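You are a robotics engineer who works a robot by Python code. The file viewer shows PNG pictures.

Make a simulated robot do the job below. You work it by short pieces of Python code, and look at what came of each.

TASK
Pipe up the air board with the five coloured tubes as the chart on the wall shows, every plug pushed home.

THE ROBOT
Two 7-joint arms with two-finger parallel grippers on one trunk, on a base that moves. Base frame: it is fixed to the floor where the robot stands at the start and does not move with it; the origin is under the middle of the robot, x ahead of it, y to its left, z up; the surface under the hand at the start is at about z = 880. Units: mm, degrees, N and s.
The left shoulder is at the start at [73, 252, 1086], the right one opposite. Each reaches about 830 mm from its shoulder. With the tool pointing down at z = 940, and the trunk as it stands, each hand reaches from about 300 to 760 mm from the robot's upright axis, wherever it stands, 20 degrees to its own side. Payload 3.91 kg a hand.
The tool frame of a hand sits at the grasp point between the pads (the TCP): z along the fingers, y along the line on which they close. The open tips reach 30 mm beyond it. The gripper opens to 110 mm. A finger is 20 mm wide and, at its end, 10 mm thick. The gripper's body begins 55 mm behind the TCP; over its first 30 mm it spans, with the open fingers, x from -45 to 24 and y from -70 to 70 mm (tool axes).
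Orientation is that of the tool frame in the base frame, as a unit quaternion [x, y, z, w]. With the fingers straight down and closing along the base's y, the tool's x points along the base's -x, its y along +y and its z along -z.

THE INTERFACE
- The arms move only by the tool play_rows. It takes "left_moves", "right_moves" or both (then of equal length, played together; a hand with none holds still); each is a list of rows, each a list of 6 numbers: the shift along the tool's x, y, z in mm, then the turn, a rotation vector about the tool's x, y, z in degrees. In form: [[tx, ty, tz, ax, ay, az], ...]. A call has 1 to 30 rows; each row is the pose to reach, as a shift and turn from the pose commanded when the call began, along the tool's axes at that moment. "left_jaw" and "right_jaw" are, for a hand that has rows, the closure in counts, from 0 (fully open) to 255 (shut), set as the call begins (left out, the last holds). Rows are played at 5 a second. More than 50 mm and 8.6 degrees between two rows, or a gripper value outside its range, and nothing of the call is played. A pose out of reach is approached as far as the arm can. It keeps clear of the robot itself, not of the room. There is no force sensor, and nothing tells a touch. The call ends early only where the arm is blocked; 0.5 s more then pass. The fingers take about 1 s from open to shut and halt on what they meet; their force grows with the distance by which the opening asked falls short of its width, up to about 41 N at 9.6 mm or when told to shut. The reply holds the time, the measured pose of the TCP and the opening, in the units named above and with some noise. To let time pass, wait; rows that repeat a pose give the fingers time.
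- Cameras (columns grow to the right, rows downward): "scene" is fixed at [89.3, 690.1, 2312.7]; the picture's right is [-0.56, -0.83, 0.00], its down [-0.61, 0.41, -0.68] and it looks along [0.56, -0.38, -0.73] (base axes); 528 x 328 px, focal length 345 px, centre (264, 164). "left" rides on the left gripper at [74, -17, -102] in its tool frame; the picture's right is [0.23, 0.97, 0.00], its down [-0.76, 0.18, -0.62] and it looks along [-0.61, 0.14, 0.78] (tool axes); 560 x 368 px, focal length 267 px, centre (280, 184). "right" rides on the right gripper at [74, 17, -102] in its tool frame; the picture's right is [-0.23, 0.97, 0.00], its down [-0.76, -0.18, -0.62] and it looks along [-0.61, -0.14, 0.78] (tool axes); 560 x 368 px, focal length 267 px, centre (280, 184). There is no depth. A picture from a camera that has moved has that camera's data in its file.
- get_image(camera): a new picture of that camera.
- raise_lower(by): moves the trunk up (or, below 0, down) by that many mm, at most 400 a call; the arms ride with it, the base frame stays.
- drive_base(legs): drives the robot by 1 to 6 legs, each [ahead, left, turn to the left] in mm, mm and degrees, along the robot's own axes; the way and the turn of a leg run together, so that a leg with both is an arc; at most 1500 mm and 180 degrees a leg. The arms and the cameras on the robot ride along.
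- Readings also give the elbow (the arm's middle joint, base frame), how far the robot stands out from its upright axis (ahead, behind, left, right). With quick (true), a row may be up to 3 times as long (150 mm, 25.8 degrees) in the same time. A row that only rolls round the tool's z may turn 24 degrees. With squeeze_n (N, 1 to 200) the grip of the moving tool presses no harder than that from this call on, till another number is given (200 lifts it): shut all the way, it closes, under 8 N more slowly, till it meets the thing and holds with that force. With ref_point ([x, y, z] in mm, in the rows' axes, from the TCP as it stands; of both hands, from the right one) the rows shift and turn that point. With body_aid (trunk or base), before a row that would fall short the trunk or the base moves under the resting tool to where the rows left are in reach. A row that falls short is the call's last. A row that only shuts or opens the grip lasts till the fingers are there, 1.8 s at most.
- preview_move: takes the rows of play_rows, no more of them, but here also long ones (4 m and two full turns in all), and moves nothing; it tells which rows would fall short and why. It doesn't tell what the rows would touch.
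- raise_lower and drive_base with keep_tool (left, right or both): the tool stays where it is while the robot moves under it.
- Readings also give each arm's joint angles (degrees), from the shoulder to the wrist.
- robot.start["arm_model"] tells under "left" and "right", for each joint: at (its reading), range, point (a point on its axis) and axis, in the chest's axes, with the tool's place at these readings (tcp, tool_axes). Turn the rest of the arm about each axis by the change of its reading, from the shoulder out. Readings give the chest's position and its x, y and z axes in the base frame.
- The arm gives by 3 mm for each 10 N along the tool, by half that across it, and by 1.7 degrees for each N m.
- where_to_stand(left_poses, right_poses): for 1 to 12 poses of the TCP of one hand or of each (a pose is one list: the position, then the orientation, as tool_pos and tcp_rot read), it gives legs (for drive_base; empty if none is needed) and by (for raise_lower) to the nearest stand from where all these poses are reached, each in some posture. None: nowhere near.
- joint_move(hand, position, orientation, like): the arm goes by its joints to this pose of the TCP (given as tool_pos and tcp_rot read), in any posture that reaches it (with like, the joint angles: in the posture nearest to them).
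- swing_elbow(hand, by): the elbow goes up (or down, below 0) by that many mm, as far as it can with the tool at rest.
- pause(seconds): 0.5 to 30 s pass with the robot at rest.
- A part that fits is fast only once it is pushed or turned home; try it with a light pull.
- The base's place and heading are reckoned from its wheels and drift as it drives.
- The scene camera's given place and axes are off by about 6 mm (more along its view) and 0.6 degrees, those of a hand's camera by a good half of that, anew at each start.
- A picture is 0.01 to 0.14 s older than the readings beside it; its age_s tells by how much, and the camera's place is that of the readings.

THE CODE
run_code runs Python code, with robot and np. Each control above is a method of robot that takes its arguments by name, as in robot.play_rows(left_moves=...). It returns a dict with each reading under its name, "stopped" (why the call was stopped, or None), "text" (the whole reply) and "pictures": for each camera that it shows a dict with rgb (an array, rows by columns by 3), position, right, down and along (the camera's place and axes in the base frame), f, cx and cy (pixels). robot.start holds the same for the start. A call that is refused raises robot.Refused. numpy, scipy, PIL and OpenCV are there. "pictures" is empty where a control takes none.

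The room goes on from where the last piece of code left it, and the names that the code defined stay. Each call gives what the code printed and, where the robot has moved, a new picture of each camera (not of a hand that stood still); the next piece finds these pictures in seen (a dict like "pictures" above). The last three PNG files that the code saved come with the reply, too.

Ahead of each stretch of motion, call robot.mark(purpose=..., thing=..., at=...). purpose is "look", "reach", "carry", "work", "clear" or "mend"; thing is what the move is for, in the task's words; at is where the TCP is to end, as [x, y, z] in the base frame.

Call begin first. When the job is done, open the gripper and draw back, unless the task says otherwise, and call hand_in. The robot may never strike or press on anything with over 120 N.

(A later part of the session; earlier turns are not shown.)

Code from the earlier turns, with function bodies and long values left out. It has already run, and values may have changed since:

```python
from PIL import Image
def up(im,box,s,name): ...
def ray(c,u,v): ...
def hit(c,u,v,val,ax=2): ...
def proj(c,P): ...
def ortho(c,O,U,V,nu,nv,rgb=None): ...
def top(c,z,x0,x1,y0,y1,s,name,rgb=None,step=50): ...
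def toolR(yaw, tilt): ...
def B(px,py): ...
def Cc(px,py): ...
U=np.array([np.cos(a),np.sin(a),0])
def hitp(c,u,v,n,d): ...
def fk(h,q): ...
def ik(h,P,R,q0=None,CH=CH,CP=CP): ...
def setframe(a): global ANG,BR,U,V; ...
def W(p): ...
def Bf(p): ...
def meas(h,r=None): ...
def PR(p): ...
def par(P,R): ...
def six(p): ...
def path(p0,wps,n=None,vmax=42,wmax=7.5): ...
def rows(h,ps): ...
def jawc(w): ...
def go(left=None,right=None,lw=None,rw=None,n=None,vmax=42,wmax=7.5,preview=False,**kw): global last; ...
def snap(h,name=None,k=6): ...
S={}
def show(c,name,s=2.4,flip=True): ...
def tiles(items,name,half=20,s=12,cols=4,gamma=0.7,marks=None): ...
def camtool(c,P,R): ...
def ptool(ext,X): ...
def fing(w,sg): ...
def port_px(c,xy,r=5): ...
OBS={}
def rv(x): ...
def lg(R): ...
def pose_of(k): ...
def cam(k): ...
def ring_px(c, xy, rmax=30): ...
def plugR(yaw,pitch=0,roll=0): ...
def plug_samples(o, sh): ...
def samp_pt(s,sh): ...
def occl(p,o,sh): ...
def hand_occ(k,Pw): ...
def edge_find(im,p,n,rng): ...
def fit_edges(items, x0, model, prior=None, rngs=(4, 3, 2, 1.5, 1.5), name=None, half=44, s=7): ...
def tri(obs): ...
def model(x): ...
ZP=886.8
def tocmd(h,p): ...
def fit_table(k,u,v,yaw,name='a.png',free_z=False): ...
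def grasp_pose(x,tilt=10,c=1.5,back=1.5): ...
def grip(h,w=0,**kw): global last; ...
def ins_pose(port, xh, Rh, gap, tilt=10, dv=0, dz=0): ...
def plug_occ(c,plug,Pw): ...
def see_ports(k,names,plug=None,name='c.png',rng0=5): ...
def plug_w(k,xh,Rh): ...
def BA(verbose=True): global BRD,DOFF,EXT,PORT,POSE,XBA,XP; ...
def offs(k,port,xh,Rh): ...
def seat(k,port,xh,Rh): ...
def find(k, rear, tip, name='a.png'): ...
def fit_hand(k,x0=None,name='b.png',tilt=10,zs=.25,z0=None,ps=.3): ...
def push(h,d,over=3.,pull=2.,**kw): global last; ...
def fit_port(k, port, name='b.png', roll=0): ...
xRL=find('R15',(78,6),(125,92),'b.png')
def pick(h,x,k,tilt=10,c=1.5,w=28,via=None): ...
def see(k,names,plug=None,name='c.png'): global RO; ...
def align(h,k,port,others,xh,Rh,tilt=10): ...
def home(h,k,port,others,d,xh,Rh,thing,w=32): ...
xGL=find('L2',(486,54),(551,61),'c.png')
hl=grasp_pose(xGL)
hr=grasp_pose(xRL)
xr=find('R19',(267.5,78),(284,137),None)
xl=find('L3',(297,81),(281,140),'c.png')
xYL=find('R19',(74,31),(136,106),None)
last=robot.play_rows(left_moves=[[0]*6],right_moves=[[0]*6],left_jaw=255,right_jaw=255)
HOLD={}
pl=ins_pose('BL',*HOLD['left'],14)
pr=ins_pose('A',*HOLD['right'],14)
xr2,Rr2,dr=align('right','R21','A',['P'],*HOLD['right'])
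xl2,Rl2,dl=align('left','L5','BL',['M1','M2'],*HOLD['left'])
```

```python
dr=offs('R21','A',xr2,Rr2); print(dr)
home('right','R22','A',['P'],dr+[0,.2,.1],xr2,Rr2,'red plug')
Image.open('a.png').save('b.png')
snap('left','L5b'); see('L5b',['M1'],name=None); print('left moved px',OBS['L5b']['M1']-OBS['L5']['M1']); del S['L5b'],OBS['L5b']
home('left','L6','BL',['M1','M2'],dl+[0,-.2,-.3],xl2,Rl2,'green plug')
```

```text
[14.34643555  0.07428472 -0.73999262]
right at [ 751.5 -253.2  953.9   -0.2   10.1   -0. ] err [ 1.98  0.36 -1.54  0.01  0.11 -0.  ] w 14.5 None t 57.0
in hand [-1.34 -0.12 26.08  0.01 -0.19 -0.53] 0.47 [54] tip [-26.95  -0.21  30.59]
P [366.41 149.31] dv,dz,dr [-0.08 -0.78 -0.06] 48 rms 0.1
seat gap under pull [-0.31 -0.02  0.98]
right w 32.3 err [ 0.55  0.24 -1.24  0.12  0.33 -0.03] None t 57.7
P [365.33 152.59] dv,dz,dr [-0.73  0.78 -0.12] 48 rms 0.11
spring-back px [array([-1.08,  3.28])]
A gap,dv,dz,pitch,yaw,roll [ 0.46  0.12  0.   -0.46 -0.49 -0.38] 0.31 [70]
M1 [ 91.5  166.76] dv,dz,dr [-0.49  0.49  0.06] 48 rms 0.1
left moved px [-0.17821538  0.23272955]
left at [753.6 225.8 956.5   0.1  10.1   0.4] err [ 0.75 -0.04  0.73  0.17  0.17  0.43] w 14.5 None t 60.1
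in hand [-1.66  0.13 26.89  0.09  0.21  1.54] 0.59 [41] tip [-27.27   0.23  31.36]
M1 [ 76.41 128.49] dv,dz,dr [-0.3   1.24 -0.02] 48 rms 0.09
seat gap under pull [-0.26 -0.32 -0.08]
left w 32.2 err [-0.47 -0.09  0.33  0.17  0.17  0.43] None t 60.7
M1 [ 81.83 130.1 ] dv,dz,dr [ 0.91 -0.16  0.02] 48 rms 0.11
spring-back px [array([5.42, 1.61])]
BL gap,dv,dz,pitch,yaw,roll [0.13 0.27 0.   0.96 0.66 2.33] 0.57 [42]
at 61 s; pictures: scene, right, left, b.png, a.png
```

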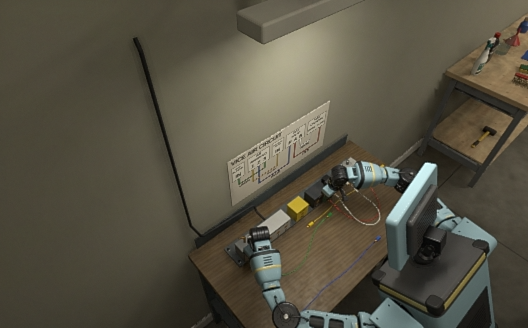

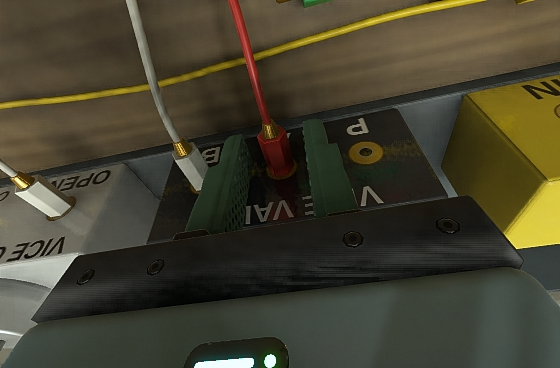

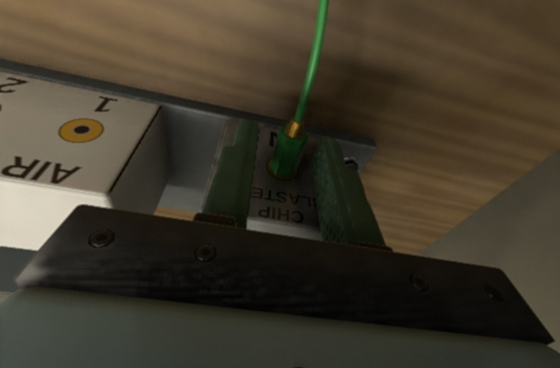

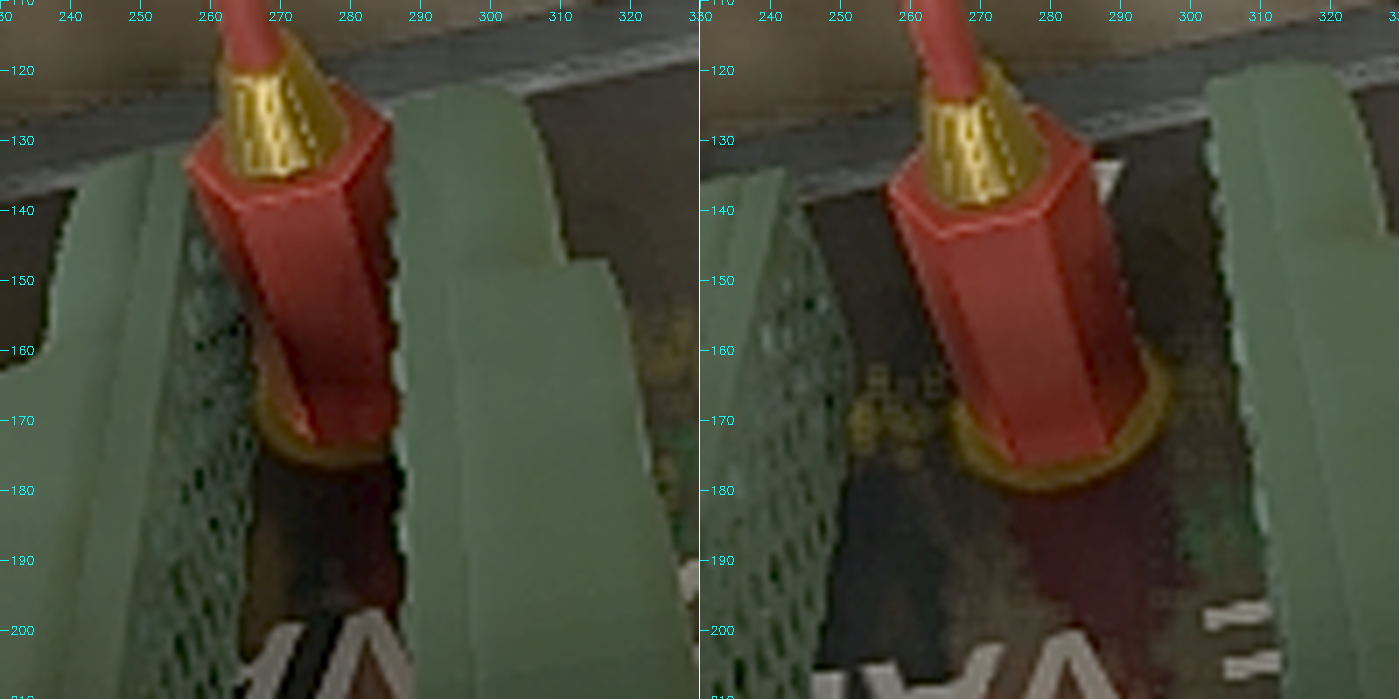

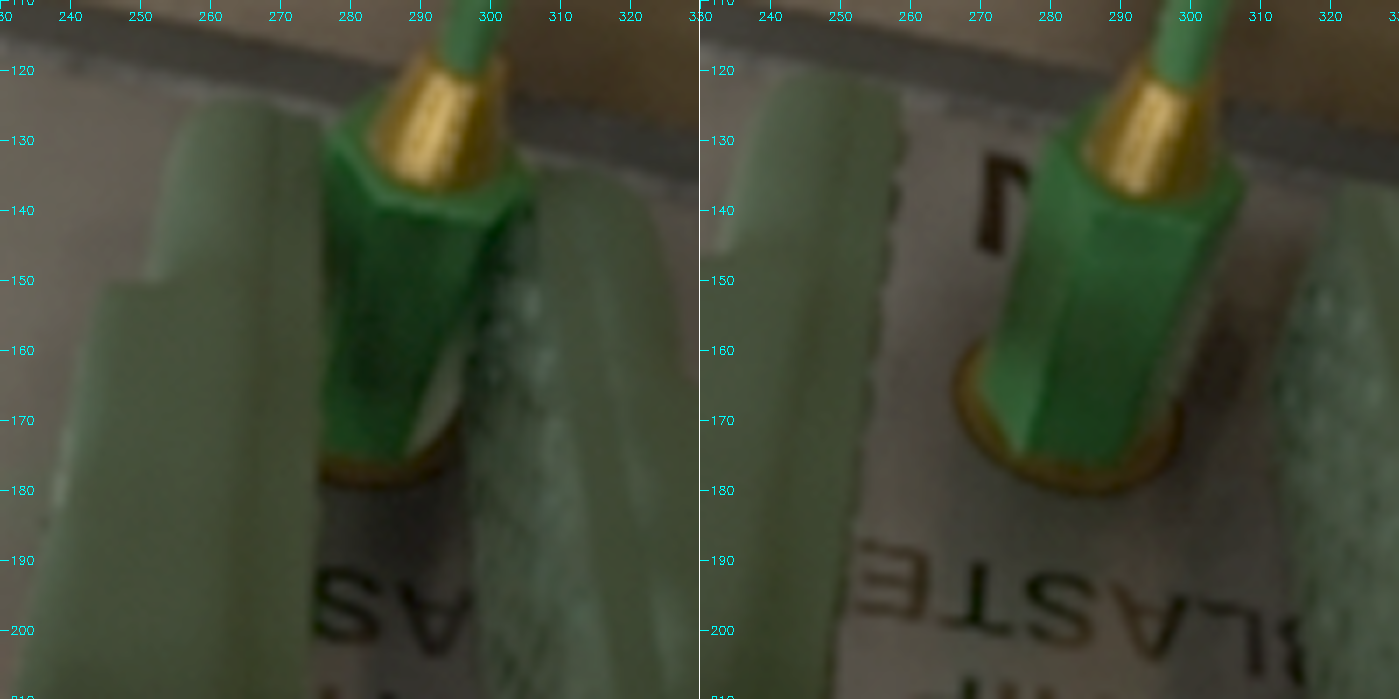

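```python
xGR=find('R21',(371,24),(287,48),'c.png')
# block tops and the rail's corner
c=cam('R21'); 
print('valve top',Bf(hitp(cam('R3'),478.5,143,U,771)),'cyl',Bf(hitp(cam('R3'),84,214.5,U,770.3)),'manifold',Bf(hitp(cam('L2'),86,143,U,771.6)))
def tool_hit(h,px,x):
    o,R=EXT[h]; d=R@[(px[0]-280)/267.2,(px[1]-184)/267.2,1]; return o+d*(x-o[0])/d[0]
for px in [(469,196),(78,255),(524,260),(31,320)]: print(tool_hit('right',px,23.8).round(1))
hl=grasp_pose(xGR); hl[2]=962
robot.mark(purpose='reach',thing='green tube, loose plug',at=list(W(hl[:3])))
go(right=[[736,-254,990,-2,10],[690,-370,1010,-30,10],[650,-450,1010,-50,10]],left=[[738,226,990,-2,10],[700,20,1000,-45,10],tocmd('left',hl)])
snap('left','L7'); show(S['L7'],'a.png')
```

```text
length 46.8
plug [ 694.69 -212.21  -92.04  886.8    -5.08] 0.8 [74]
valve top [ 771.         -177.13877822  967.72538313] cyl [ 770.3        -531.12083944  967.41925658] manifold [771.6        -11.15661973 968.51385324]
[ 23.8  54.4 -56.2]
[ 23.8 -54.  -55.5]
[ 23.8  54.7 -74.3]
[ 23.8 -54.2 -74.5]
left 17 rows; at [ 693.2 -206.   960.   -91.9   10.1   -0.2] err [-2.5  -0.22 -2.17  0.12  0.04 -0.2 ] w 32.2 q [117.7, -3.9, -75.1, 57.0, 85.2, -92.8, -31.7] t 64.6
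right 17 rows; at [ 651.5 -449.9 1009.4  -50.1   10.    -0. ] err [ 1.55  0.09 -0.6  -0.08 -0.   -0.02] w 32.3 q [128.3, 53.2, -84.4, 100.3, 87.0, -102.3, 96.0] t 64.6
at 65 s; pictures: scene, right, left, c.png, a.png
```

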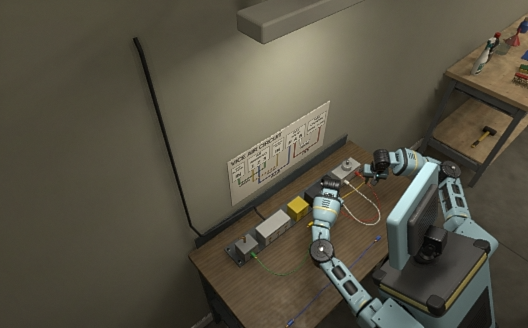

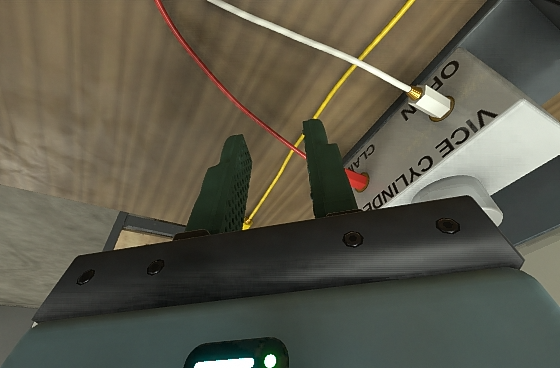

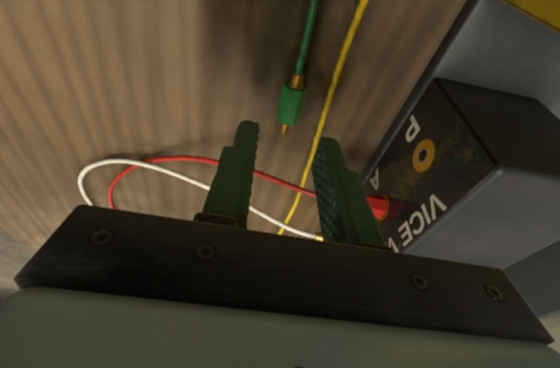

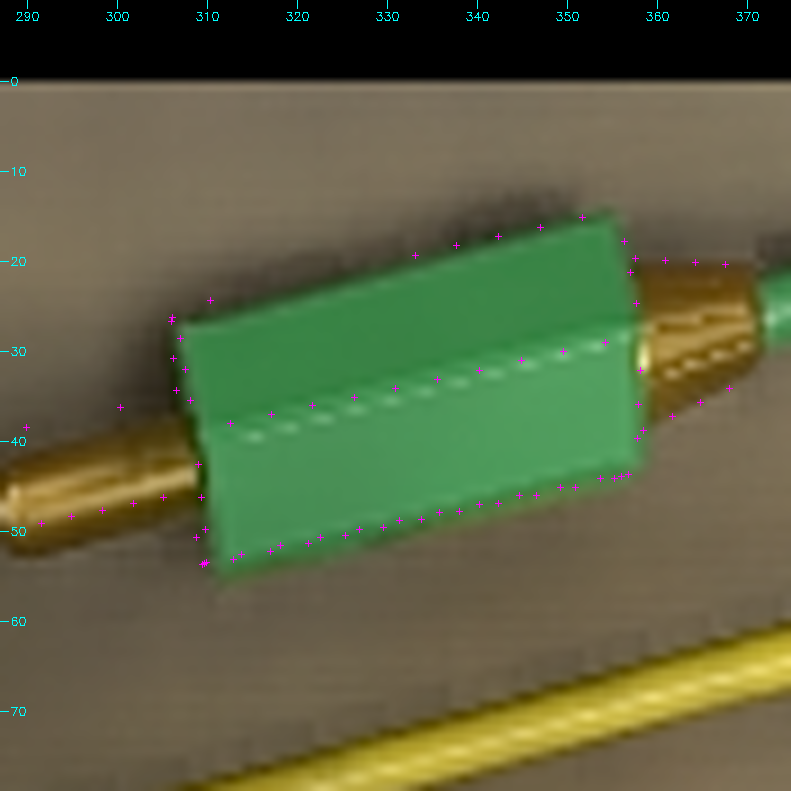

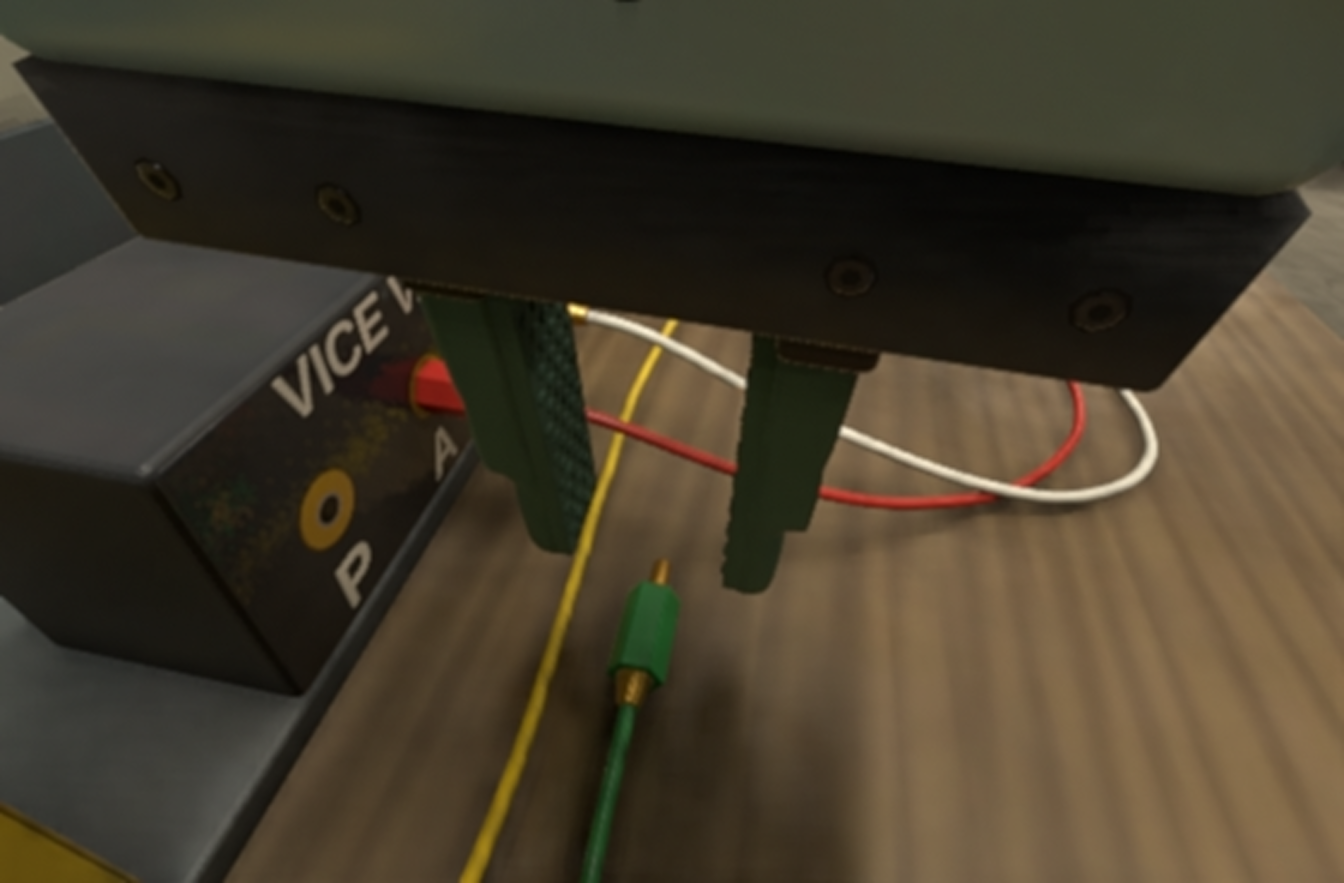

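```python
see('L7',['P'],name=None); BA()
x=find('L7',(299,74),(285,134),'c.png'); print('yellow tube',Bf(hit(cam('L7'),329,100,882)),Bf(hit(cam('L7'),322,125,882)))
def rel_cmd(h,k,p):
    e=par(*pose_of(k))-S[k]['cmd']; e[3]=(e[3]+180)%360-180; return .5*(six(p)-e)+.5*tocmd(h,p)
def pick(h,x,k0,k,tilt=10,c=1.5,w=28,via=None,side=0):
    gp=grasp_pose(x,tilt,c); a=np.radians(x[2]); gp[:2]+=side*np.array([-np.sin(a),np.cos(a)])
    go(**{h:(via or [])+[rel_cmd(h,k0,gp)],h[0]+'w':w},n=4)
    grip(h); snap(h,k); P,R=pose_of(k); t=R.T@(W([x[0],x[1],ZP])-P); print('expected in hand',t.round(2))
    return fit_hand(k,[t[0],0,t[2],0,0,0],tilt=tilt,name='a.png')
print(par(*pose_of('L7')))
xh,Rh=pick('left',x,'L7','L8',w=25)
```

```text
P [423.03 155.69] dv,dz,dr [0.66 0.89 0.04] 48 rms 0.14
chi2/n 0.61 extL [-0.71 -3.12  2.86  0.15 -0.18  0.32] extR [ 1.01  2.96 -2.35  0.15 -0.11 -0.19] D [-1.21 -0.56 -0.16  0.13  0.01 -0.03  0.5   0.63 -0.99  0.04  0.01  0.03]
board [771.15 929.47  -0.22] [0.22 0.55 0.04] v [ 226.6  116.6   66.6   16.6  -93.4 -203.4 -253.3 -303.3 -408.4 -498.4] worst px (0.15, 'R7')
length 46.6
plug [ 695.32 -211.92  -89.77  886.79    2.95] 0.55 [65]
yellow tube [ 720.39433583 -207.26277927  882.        ] [ 721.89023499 -227.8419653   882.        ]
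[ 693.46480414 -206.11848479  960.76573277  -92.03183722   10.06378612   -0.08498862]
left 4 rows; at [ 695.4 -205.9  914.1  -90.1   10.2   -0.1] err [-1.74 -0.3   0.52 -0.35  0.08 -0.09] w 25.5 q [113.2, -3.3, -76.7, 57.6, 82.1, -89.2, -30.3] t 65.8
left w 14.2 err [-1.63 -0.21  0.32  0.22 -0.   -0.05] None t 66.3
expected in hand [-1.38 -0.35 27.26]
in hand [-0.71 -0.17 27.29  0.13  0.14  1.56] 0.51 [45] tip [-26.32  -0.1   31.75]
at 66 s; pictures: scene, left, c.png, a.png
```

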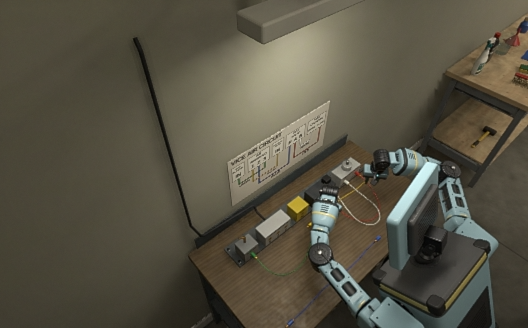

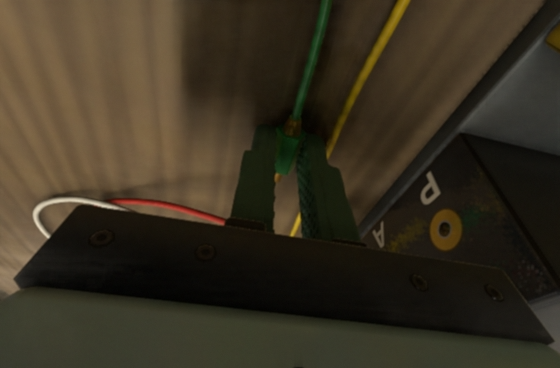

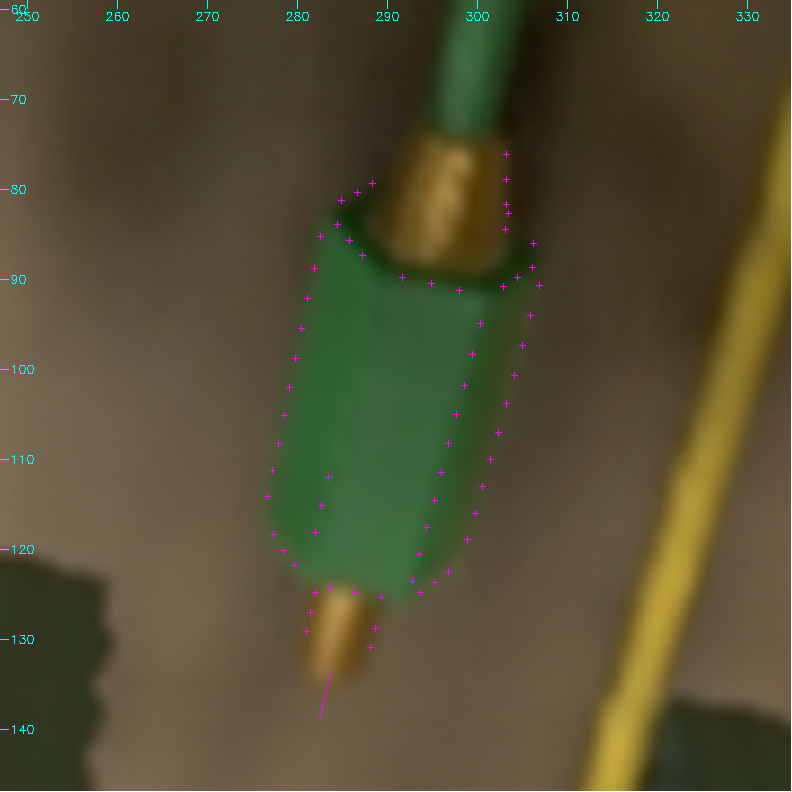

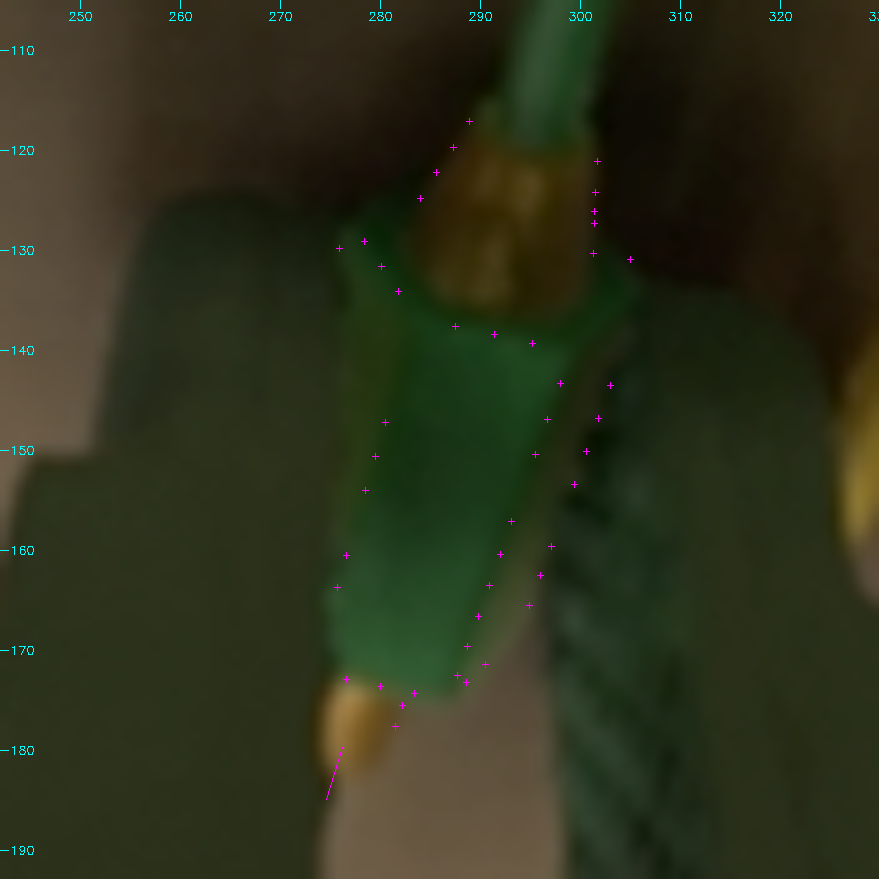

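```python
see('L8',['P'],name=None); BA(False); P,R=pose_of('L8'); t=R.T@(W([x[0],x[1],ZP])-P); print(t); xh[2]=t[2]
pre=ins_pose('M3',xh,Rh,14)
robot.mark(purpose='carry',thing='green tube to air manifold 3',at=list(W(pre[:3])))
go(left=[[695,-196,945,-84,10],[700,-130,962,-55,10],[706,-50,962,-22,10],[713,5,958,-4,10],tocmd('left',pre)],vmax=34)
xh2,Rh2,d=align('left','L9','M3',['M2','M1','SW'],xh,Rh)
snap('scene','S7'); top(S['S7'],886,380,900,-650,550,1.1,'a.png')
```

```text
P [444.76 229.55] dv,dz,dr [-0.84 -0.69  0.08] 48 rms 0.08
[-1.71295374 -0.50678607 27.81767545]
left 17 rows; at [726.6  18.3 956.3  -0.3  10.    0.1] err [-0.71  1.12 -0.33 -0.08  0.    0.19] w 14.2 q [114.0, 26.5, -73.4, 82.9, 74.8, -97.3, 53.2] t 70.1
in hand [-1.71 -0.1  27.87 -0.24 -0.09  0.36] 0.69 [51] tip [-27.29  -0.14  32.49]
M3 [269.8  193.25] dv,dz,dr [-0.74  0.4   0.  ] 15 rms 0.03
M2 hidden
M1 [407.98 217.23] dv,dz,dr [-0.84  0.53  0.02] 48 rms 0.05
SW [ 91.05 162.18] dv,dz,dr [-0.5   0.21  0.12] 48 rms 0.14
chi2/n 0.61 extL [-0.64 -3.08  2.81  0.17 -0.18  0.32] extR [ 1.06  2.92 -2.38  0.15 -0.11 -0.19] D [-1.22 -0.31 -0.01  0.1   0.02 -0.02  0.49  0.63 -0.99  0.04  0.01  0.03]
board [771.08 929.48  -0.22] [0.2  0.53 0.04] v [ 226.6  116.6   66.6   16.6  -93.4 -203.4 -253.3 -303.3 -408.4 -498.4] worst px (0.15, 'R7')
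port-tip [14.01 -1.32  0.33] [13.02 -1.29  0.37]
at 70 s; pictures: scene, left, b.png, c.png, a.png
```

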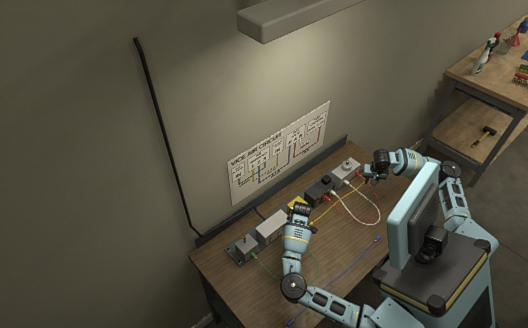

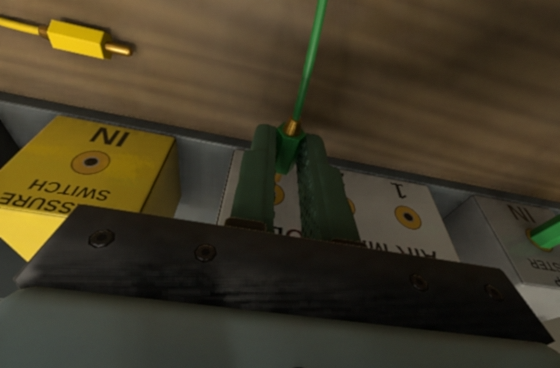

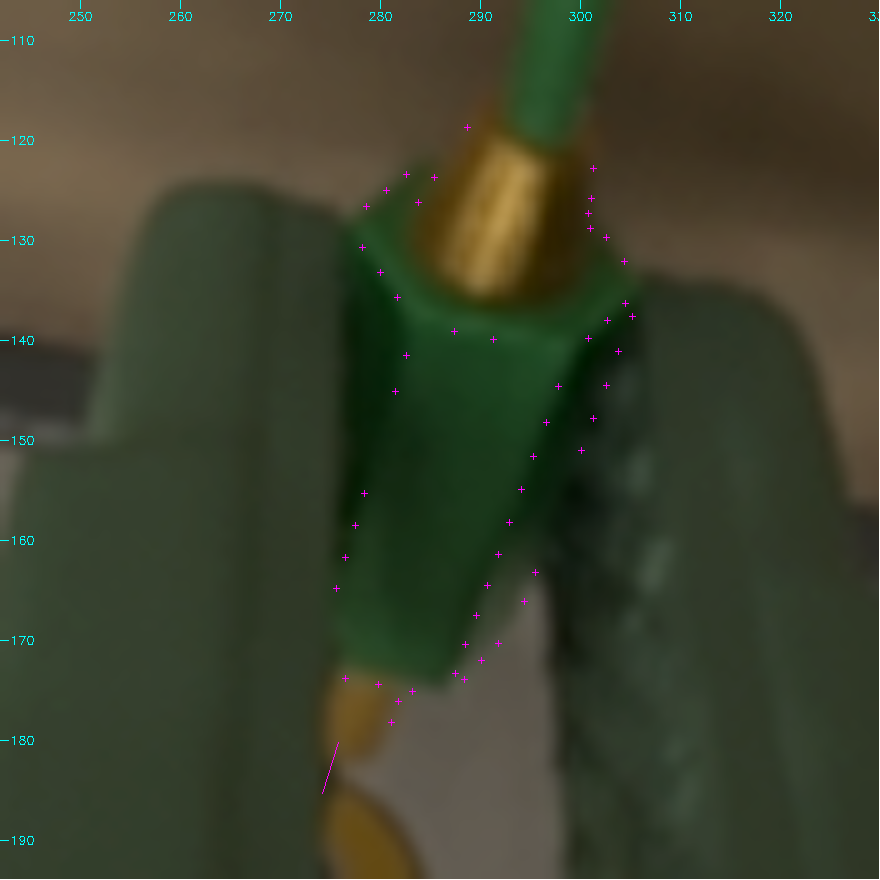

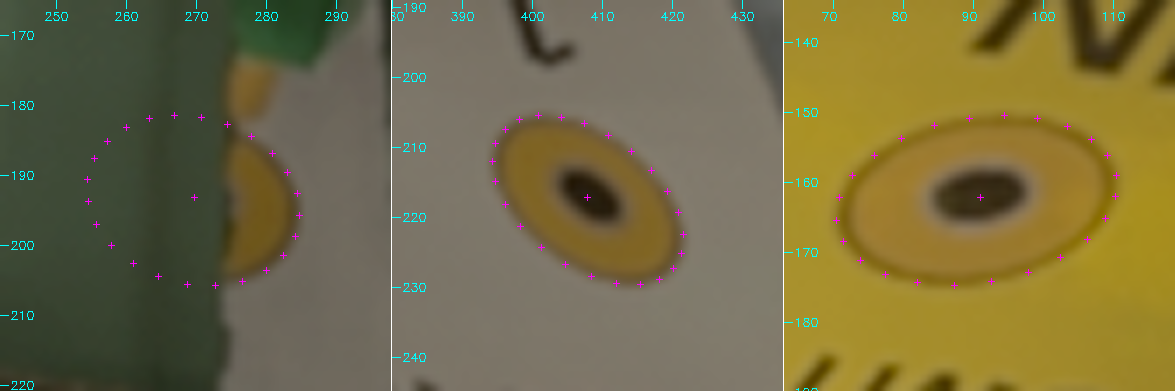

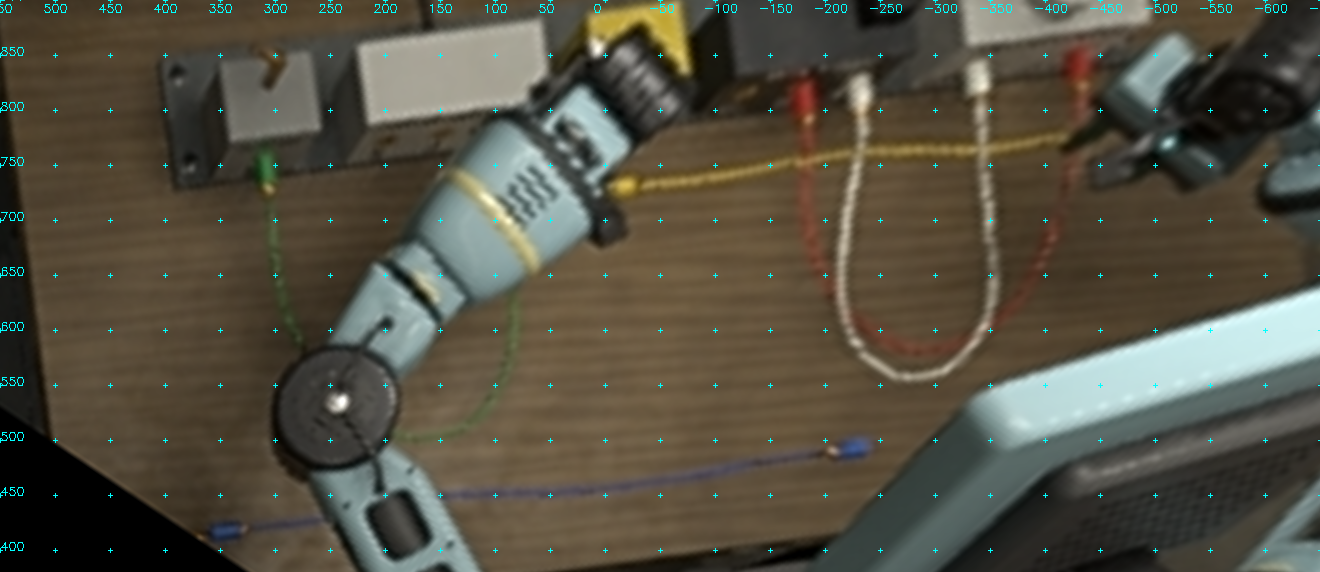

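```python
home('left','L10','M3',['M1','SW'],d+[.2,0,-.2],xh2,Rh2,'green plug')
xYL2=find('L9',(38,31),(132,52),'c.png'); print(xYL)
```

```text
left at [750.9  15.8 957.   -0.3  10.    0.1] err [-0.65  0.04  0.2  -0.08  0.    0.19] w 14.2 None t 72.7
in hand [-1.85  0.05 27.81  0.04  0.15  1.96] 0.44 [46] tip [-27.46   0.12  32.31]
M1 [432.44 194.59] dv,dz,dr [ 0.04 -0.77  0.09] 48 rms 0.06
SW hidden
seat gap under pull [ 0.89  0.45 -0.77]
left w 32.3 err [-0.92 -0.53  0.2  -0.08  0.    0.19] None t 73.2
M1 [433.61 196.2 ] dv,dz,dr [ 0.56 -0.11  0.03] 48 rms 0.08
SW [ 83.92 130.78] dv,dz,dr [ 0.43 -0.15  0.12] 48 rms 0.17
spring-back px [array([1.17, 1.6 ])]
M3 gap,dv,dz,pitch,yaw,roll [0.71 0.4  0.   1.73 0.3  2.64] 0.65 [57]
length 49.2
plug [ 719.17 -103.1    89.65  886.8    -2.8 ] 0.44 [69]
[ 718.74322637 -103.20053097   89.15659215  886.79956693   -3.38462013]
at 73 s; pictures: scene, left, a.png, c.png
```

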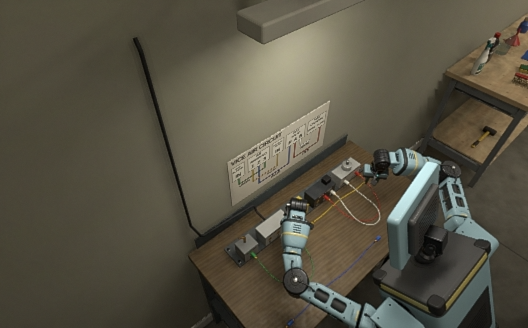

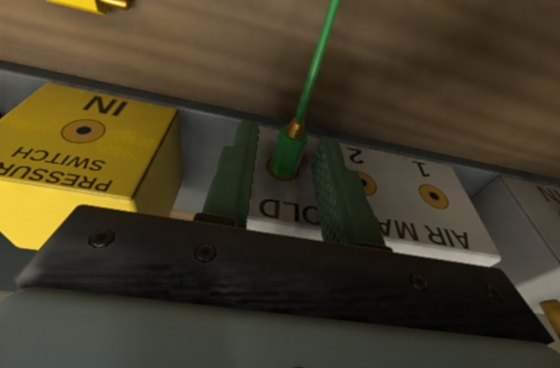

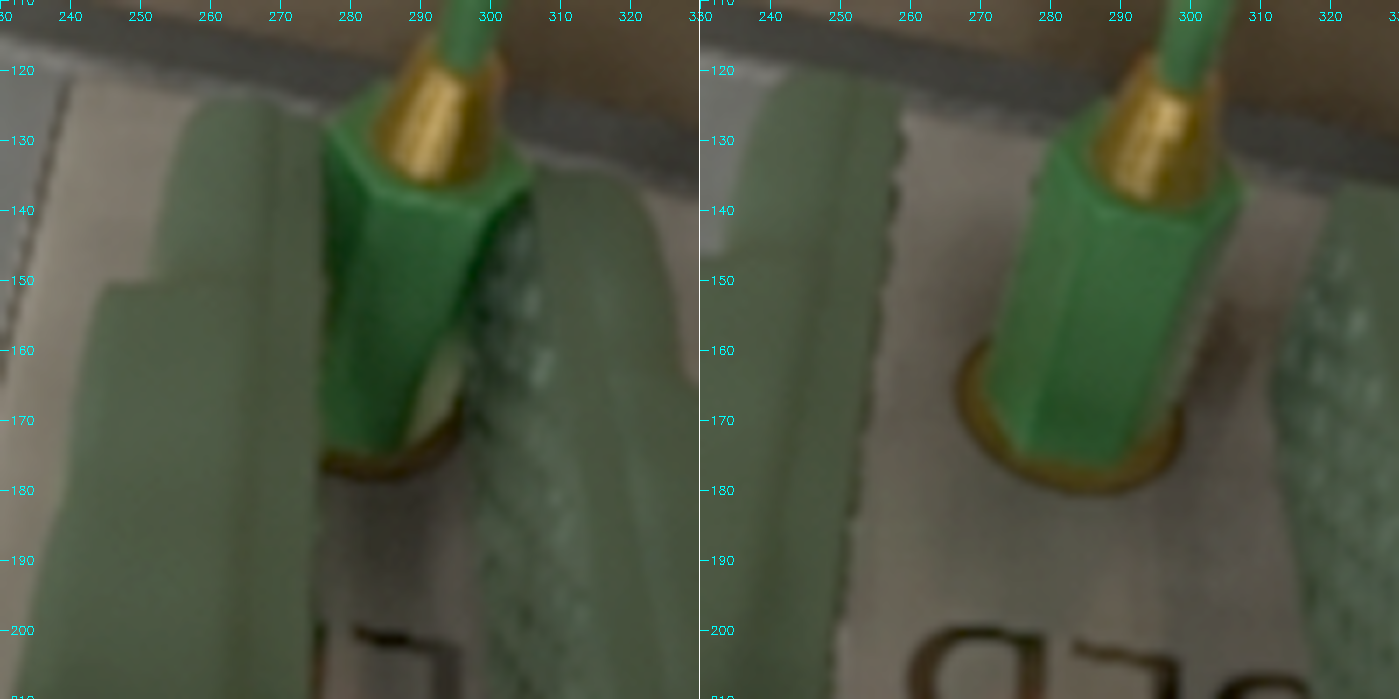

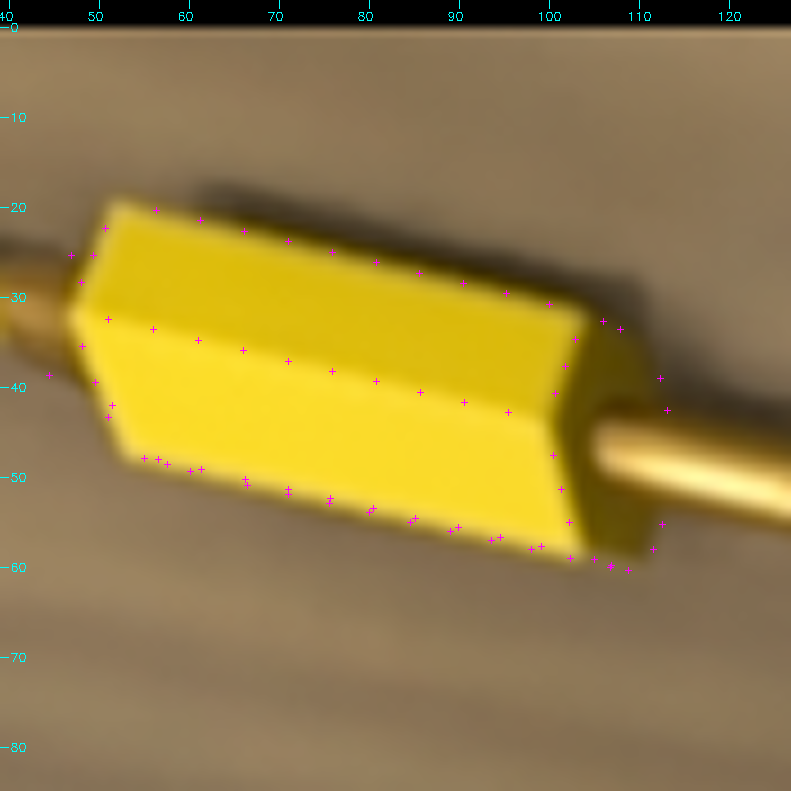

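```python
hl=grasp_pose(xYL2); hl[0]-=11; hl[2]=965
robot.mark(purpose='reach',thing='yellow tube, left plug',at=list(W(hl[:3])))
ok=go(left=[[738,15,990,4,10],[712,-60,995,50,10],tocmd('left',hl)],lw=32)
if ok: snap('left','L11'); show(S['L11'],'a.png')
```

```text
left 17 rows; at [ 709.  -110.5  965.2   89.7   10.3    0.1] err [-0.38 -1.58 -0.    0.06  0.44  0.11] w 32.3 q [124.0, 0.6, -85.4, 57.9, 85.1, -104.6, 146.3] t 76.9
at 77 s; pictures: scene, left, a.png
```

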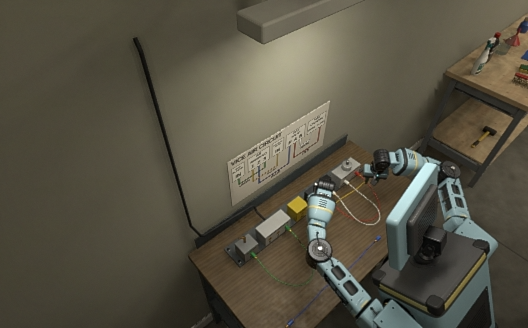

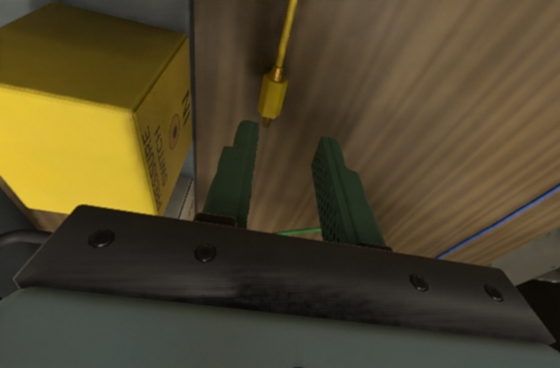

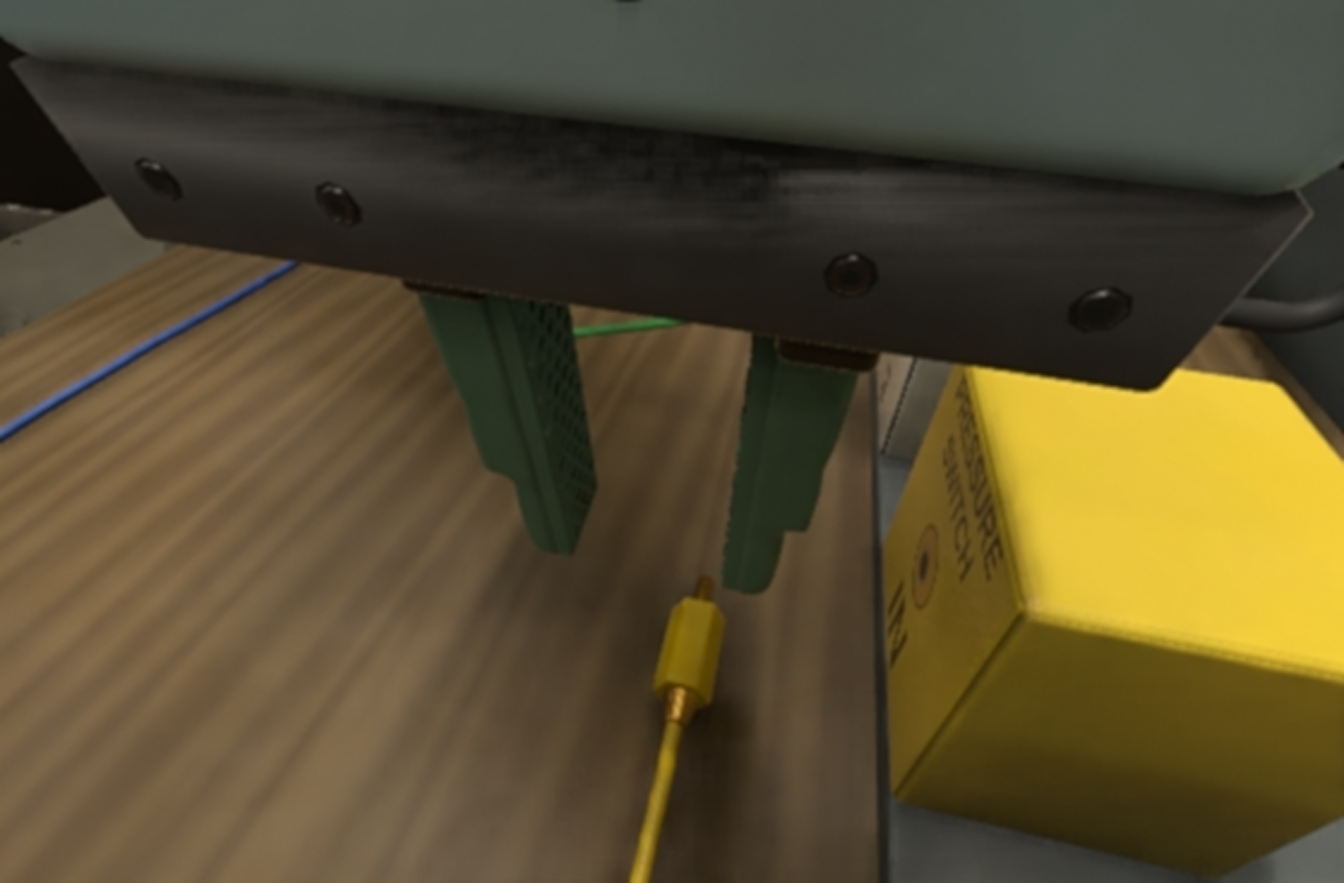

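```python
x=find('L11',(279,67),(266,128),'c.png')
gp=grasp_pose(x,10,1.2); a=np.radians(x[2]); gp[:2]+=10*np.array([-np.sin(a),np.cos(a)]); print(gp)
go(left=[rel_cmd('left','L11',gp)],lw=43,n=6)
grip('left'); snap('left','L12'); P,R=pose_of('L12'); t=R.T@(W([x[0],x[1],ZP])-P); print(t)
xh,Rh=fit_hand('L12',[t[0],0,t[2],0,0,0],name='a.png')
```

```text
length 47.4
plug [ 719.32 -103.61   89.97  886.8    -0.47] 0.34 [73]
[ 709.32059223 -109.5986902   912.28071437   89.97411426   10.            0.        ]
left 6 rows; at [ 709.6 -109.4  913.7   89.6   10.1   -0.3] err [-0.82 -0.25  1.26 -0.36  0.25 -0.24] w 43.3 q [119.0, 1.3, -86.8, 59.4, 81.7, -100.5, 147.2] t 78.5
left w 14.4 err [-0.87 -0.65  1.16  0.14  0.1  -0.11] None t 79.5
[-1.29708071 -9.98322308 26.68646968]
in hand [-1.24  0.1  26.64  0.18 -0.04  0.01] 0.61 [52] tip [-26.86   0.08  31.07]
at 80 s; pictures: scene, left, c.png, a.png
```

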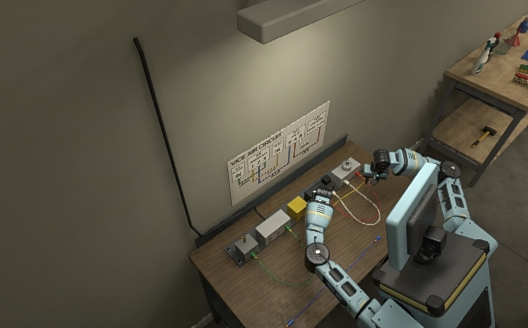

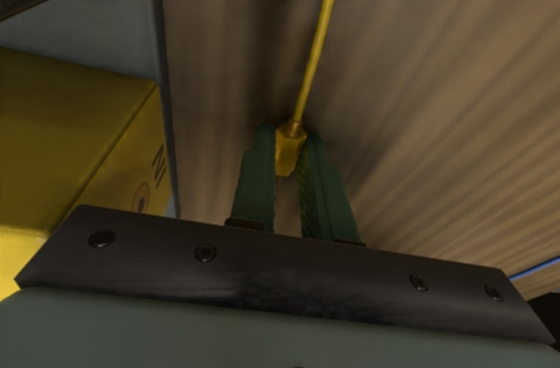

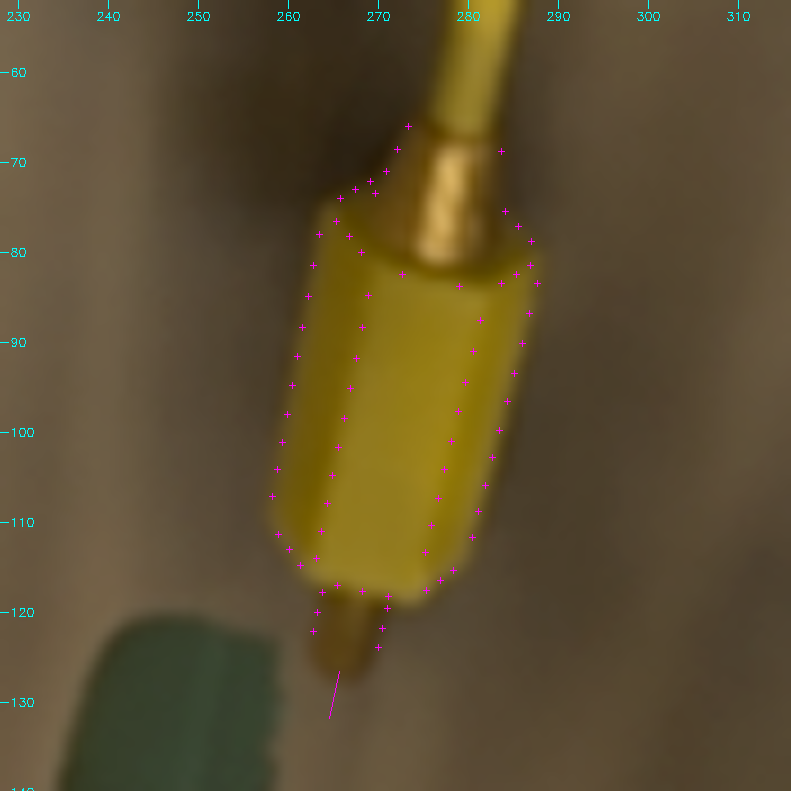

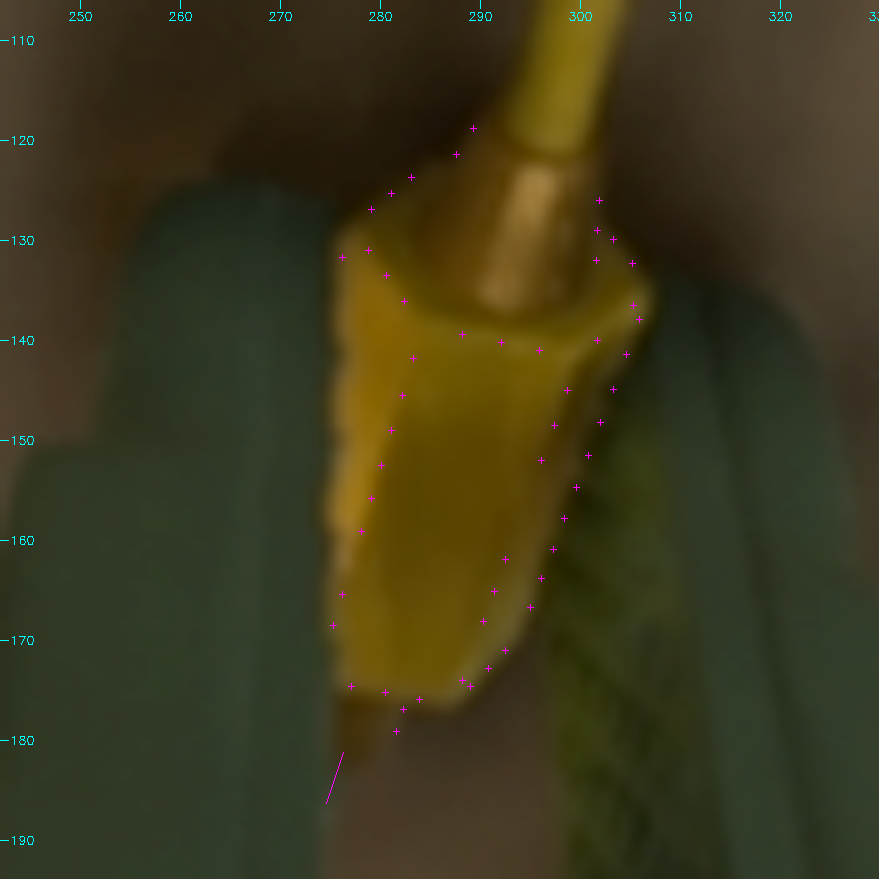

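```python
HOLD['left']=(xh,Rh)
robot.mark(purpose='carry',thing='yellow tube, drawn out from under the red and white tubes',at=list(W([682,352,975])))
go(left=[[705,-95,948,90,10],[696,-20,978,90,10],[686,200,980,85,10],[682,352,975,72,10]],right=[[680,-300,1005,-78,10],[693,-200,975,-90,10]],vmax=32)
snap('right','R23'); snap('left','L13'); show(S['R23'],'b.png')
snap('scene','S8'); top(S['S8'],886,380,900,-650,550,1.1,'a.png')
```

```text
left 21 rows; at [680.5 352.3 977.2  72.3  10.2   0.2] err [-1.48  0.29  2.2   0.31  0.16  0.2 ] w 14.4 q [127.9, 60.5, -91.5, 80.9, 83.0, -96.7, 91.7] t 84.1
right 21 rows; at [ 693.4 -198.9  975.4  -89.7   10.1    0.2] err [0.44 1.12 0.4  0.3  0.09 0.15] w 32.3 q [126.8, 11.5, -90.5, 71.5, 91.1, -101.6, 149.1] t 84.1
at 84 s; pictures: scene, right, left, b.png, a.png
```

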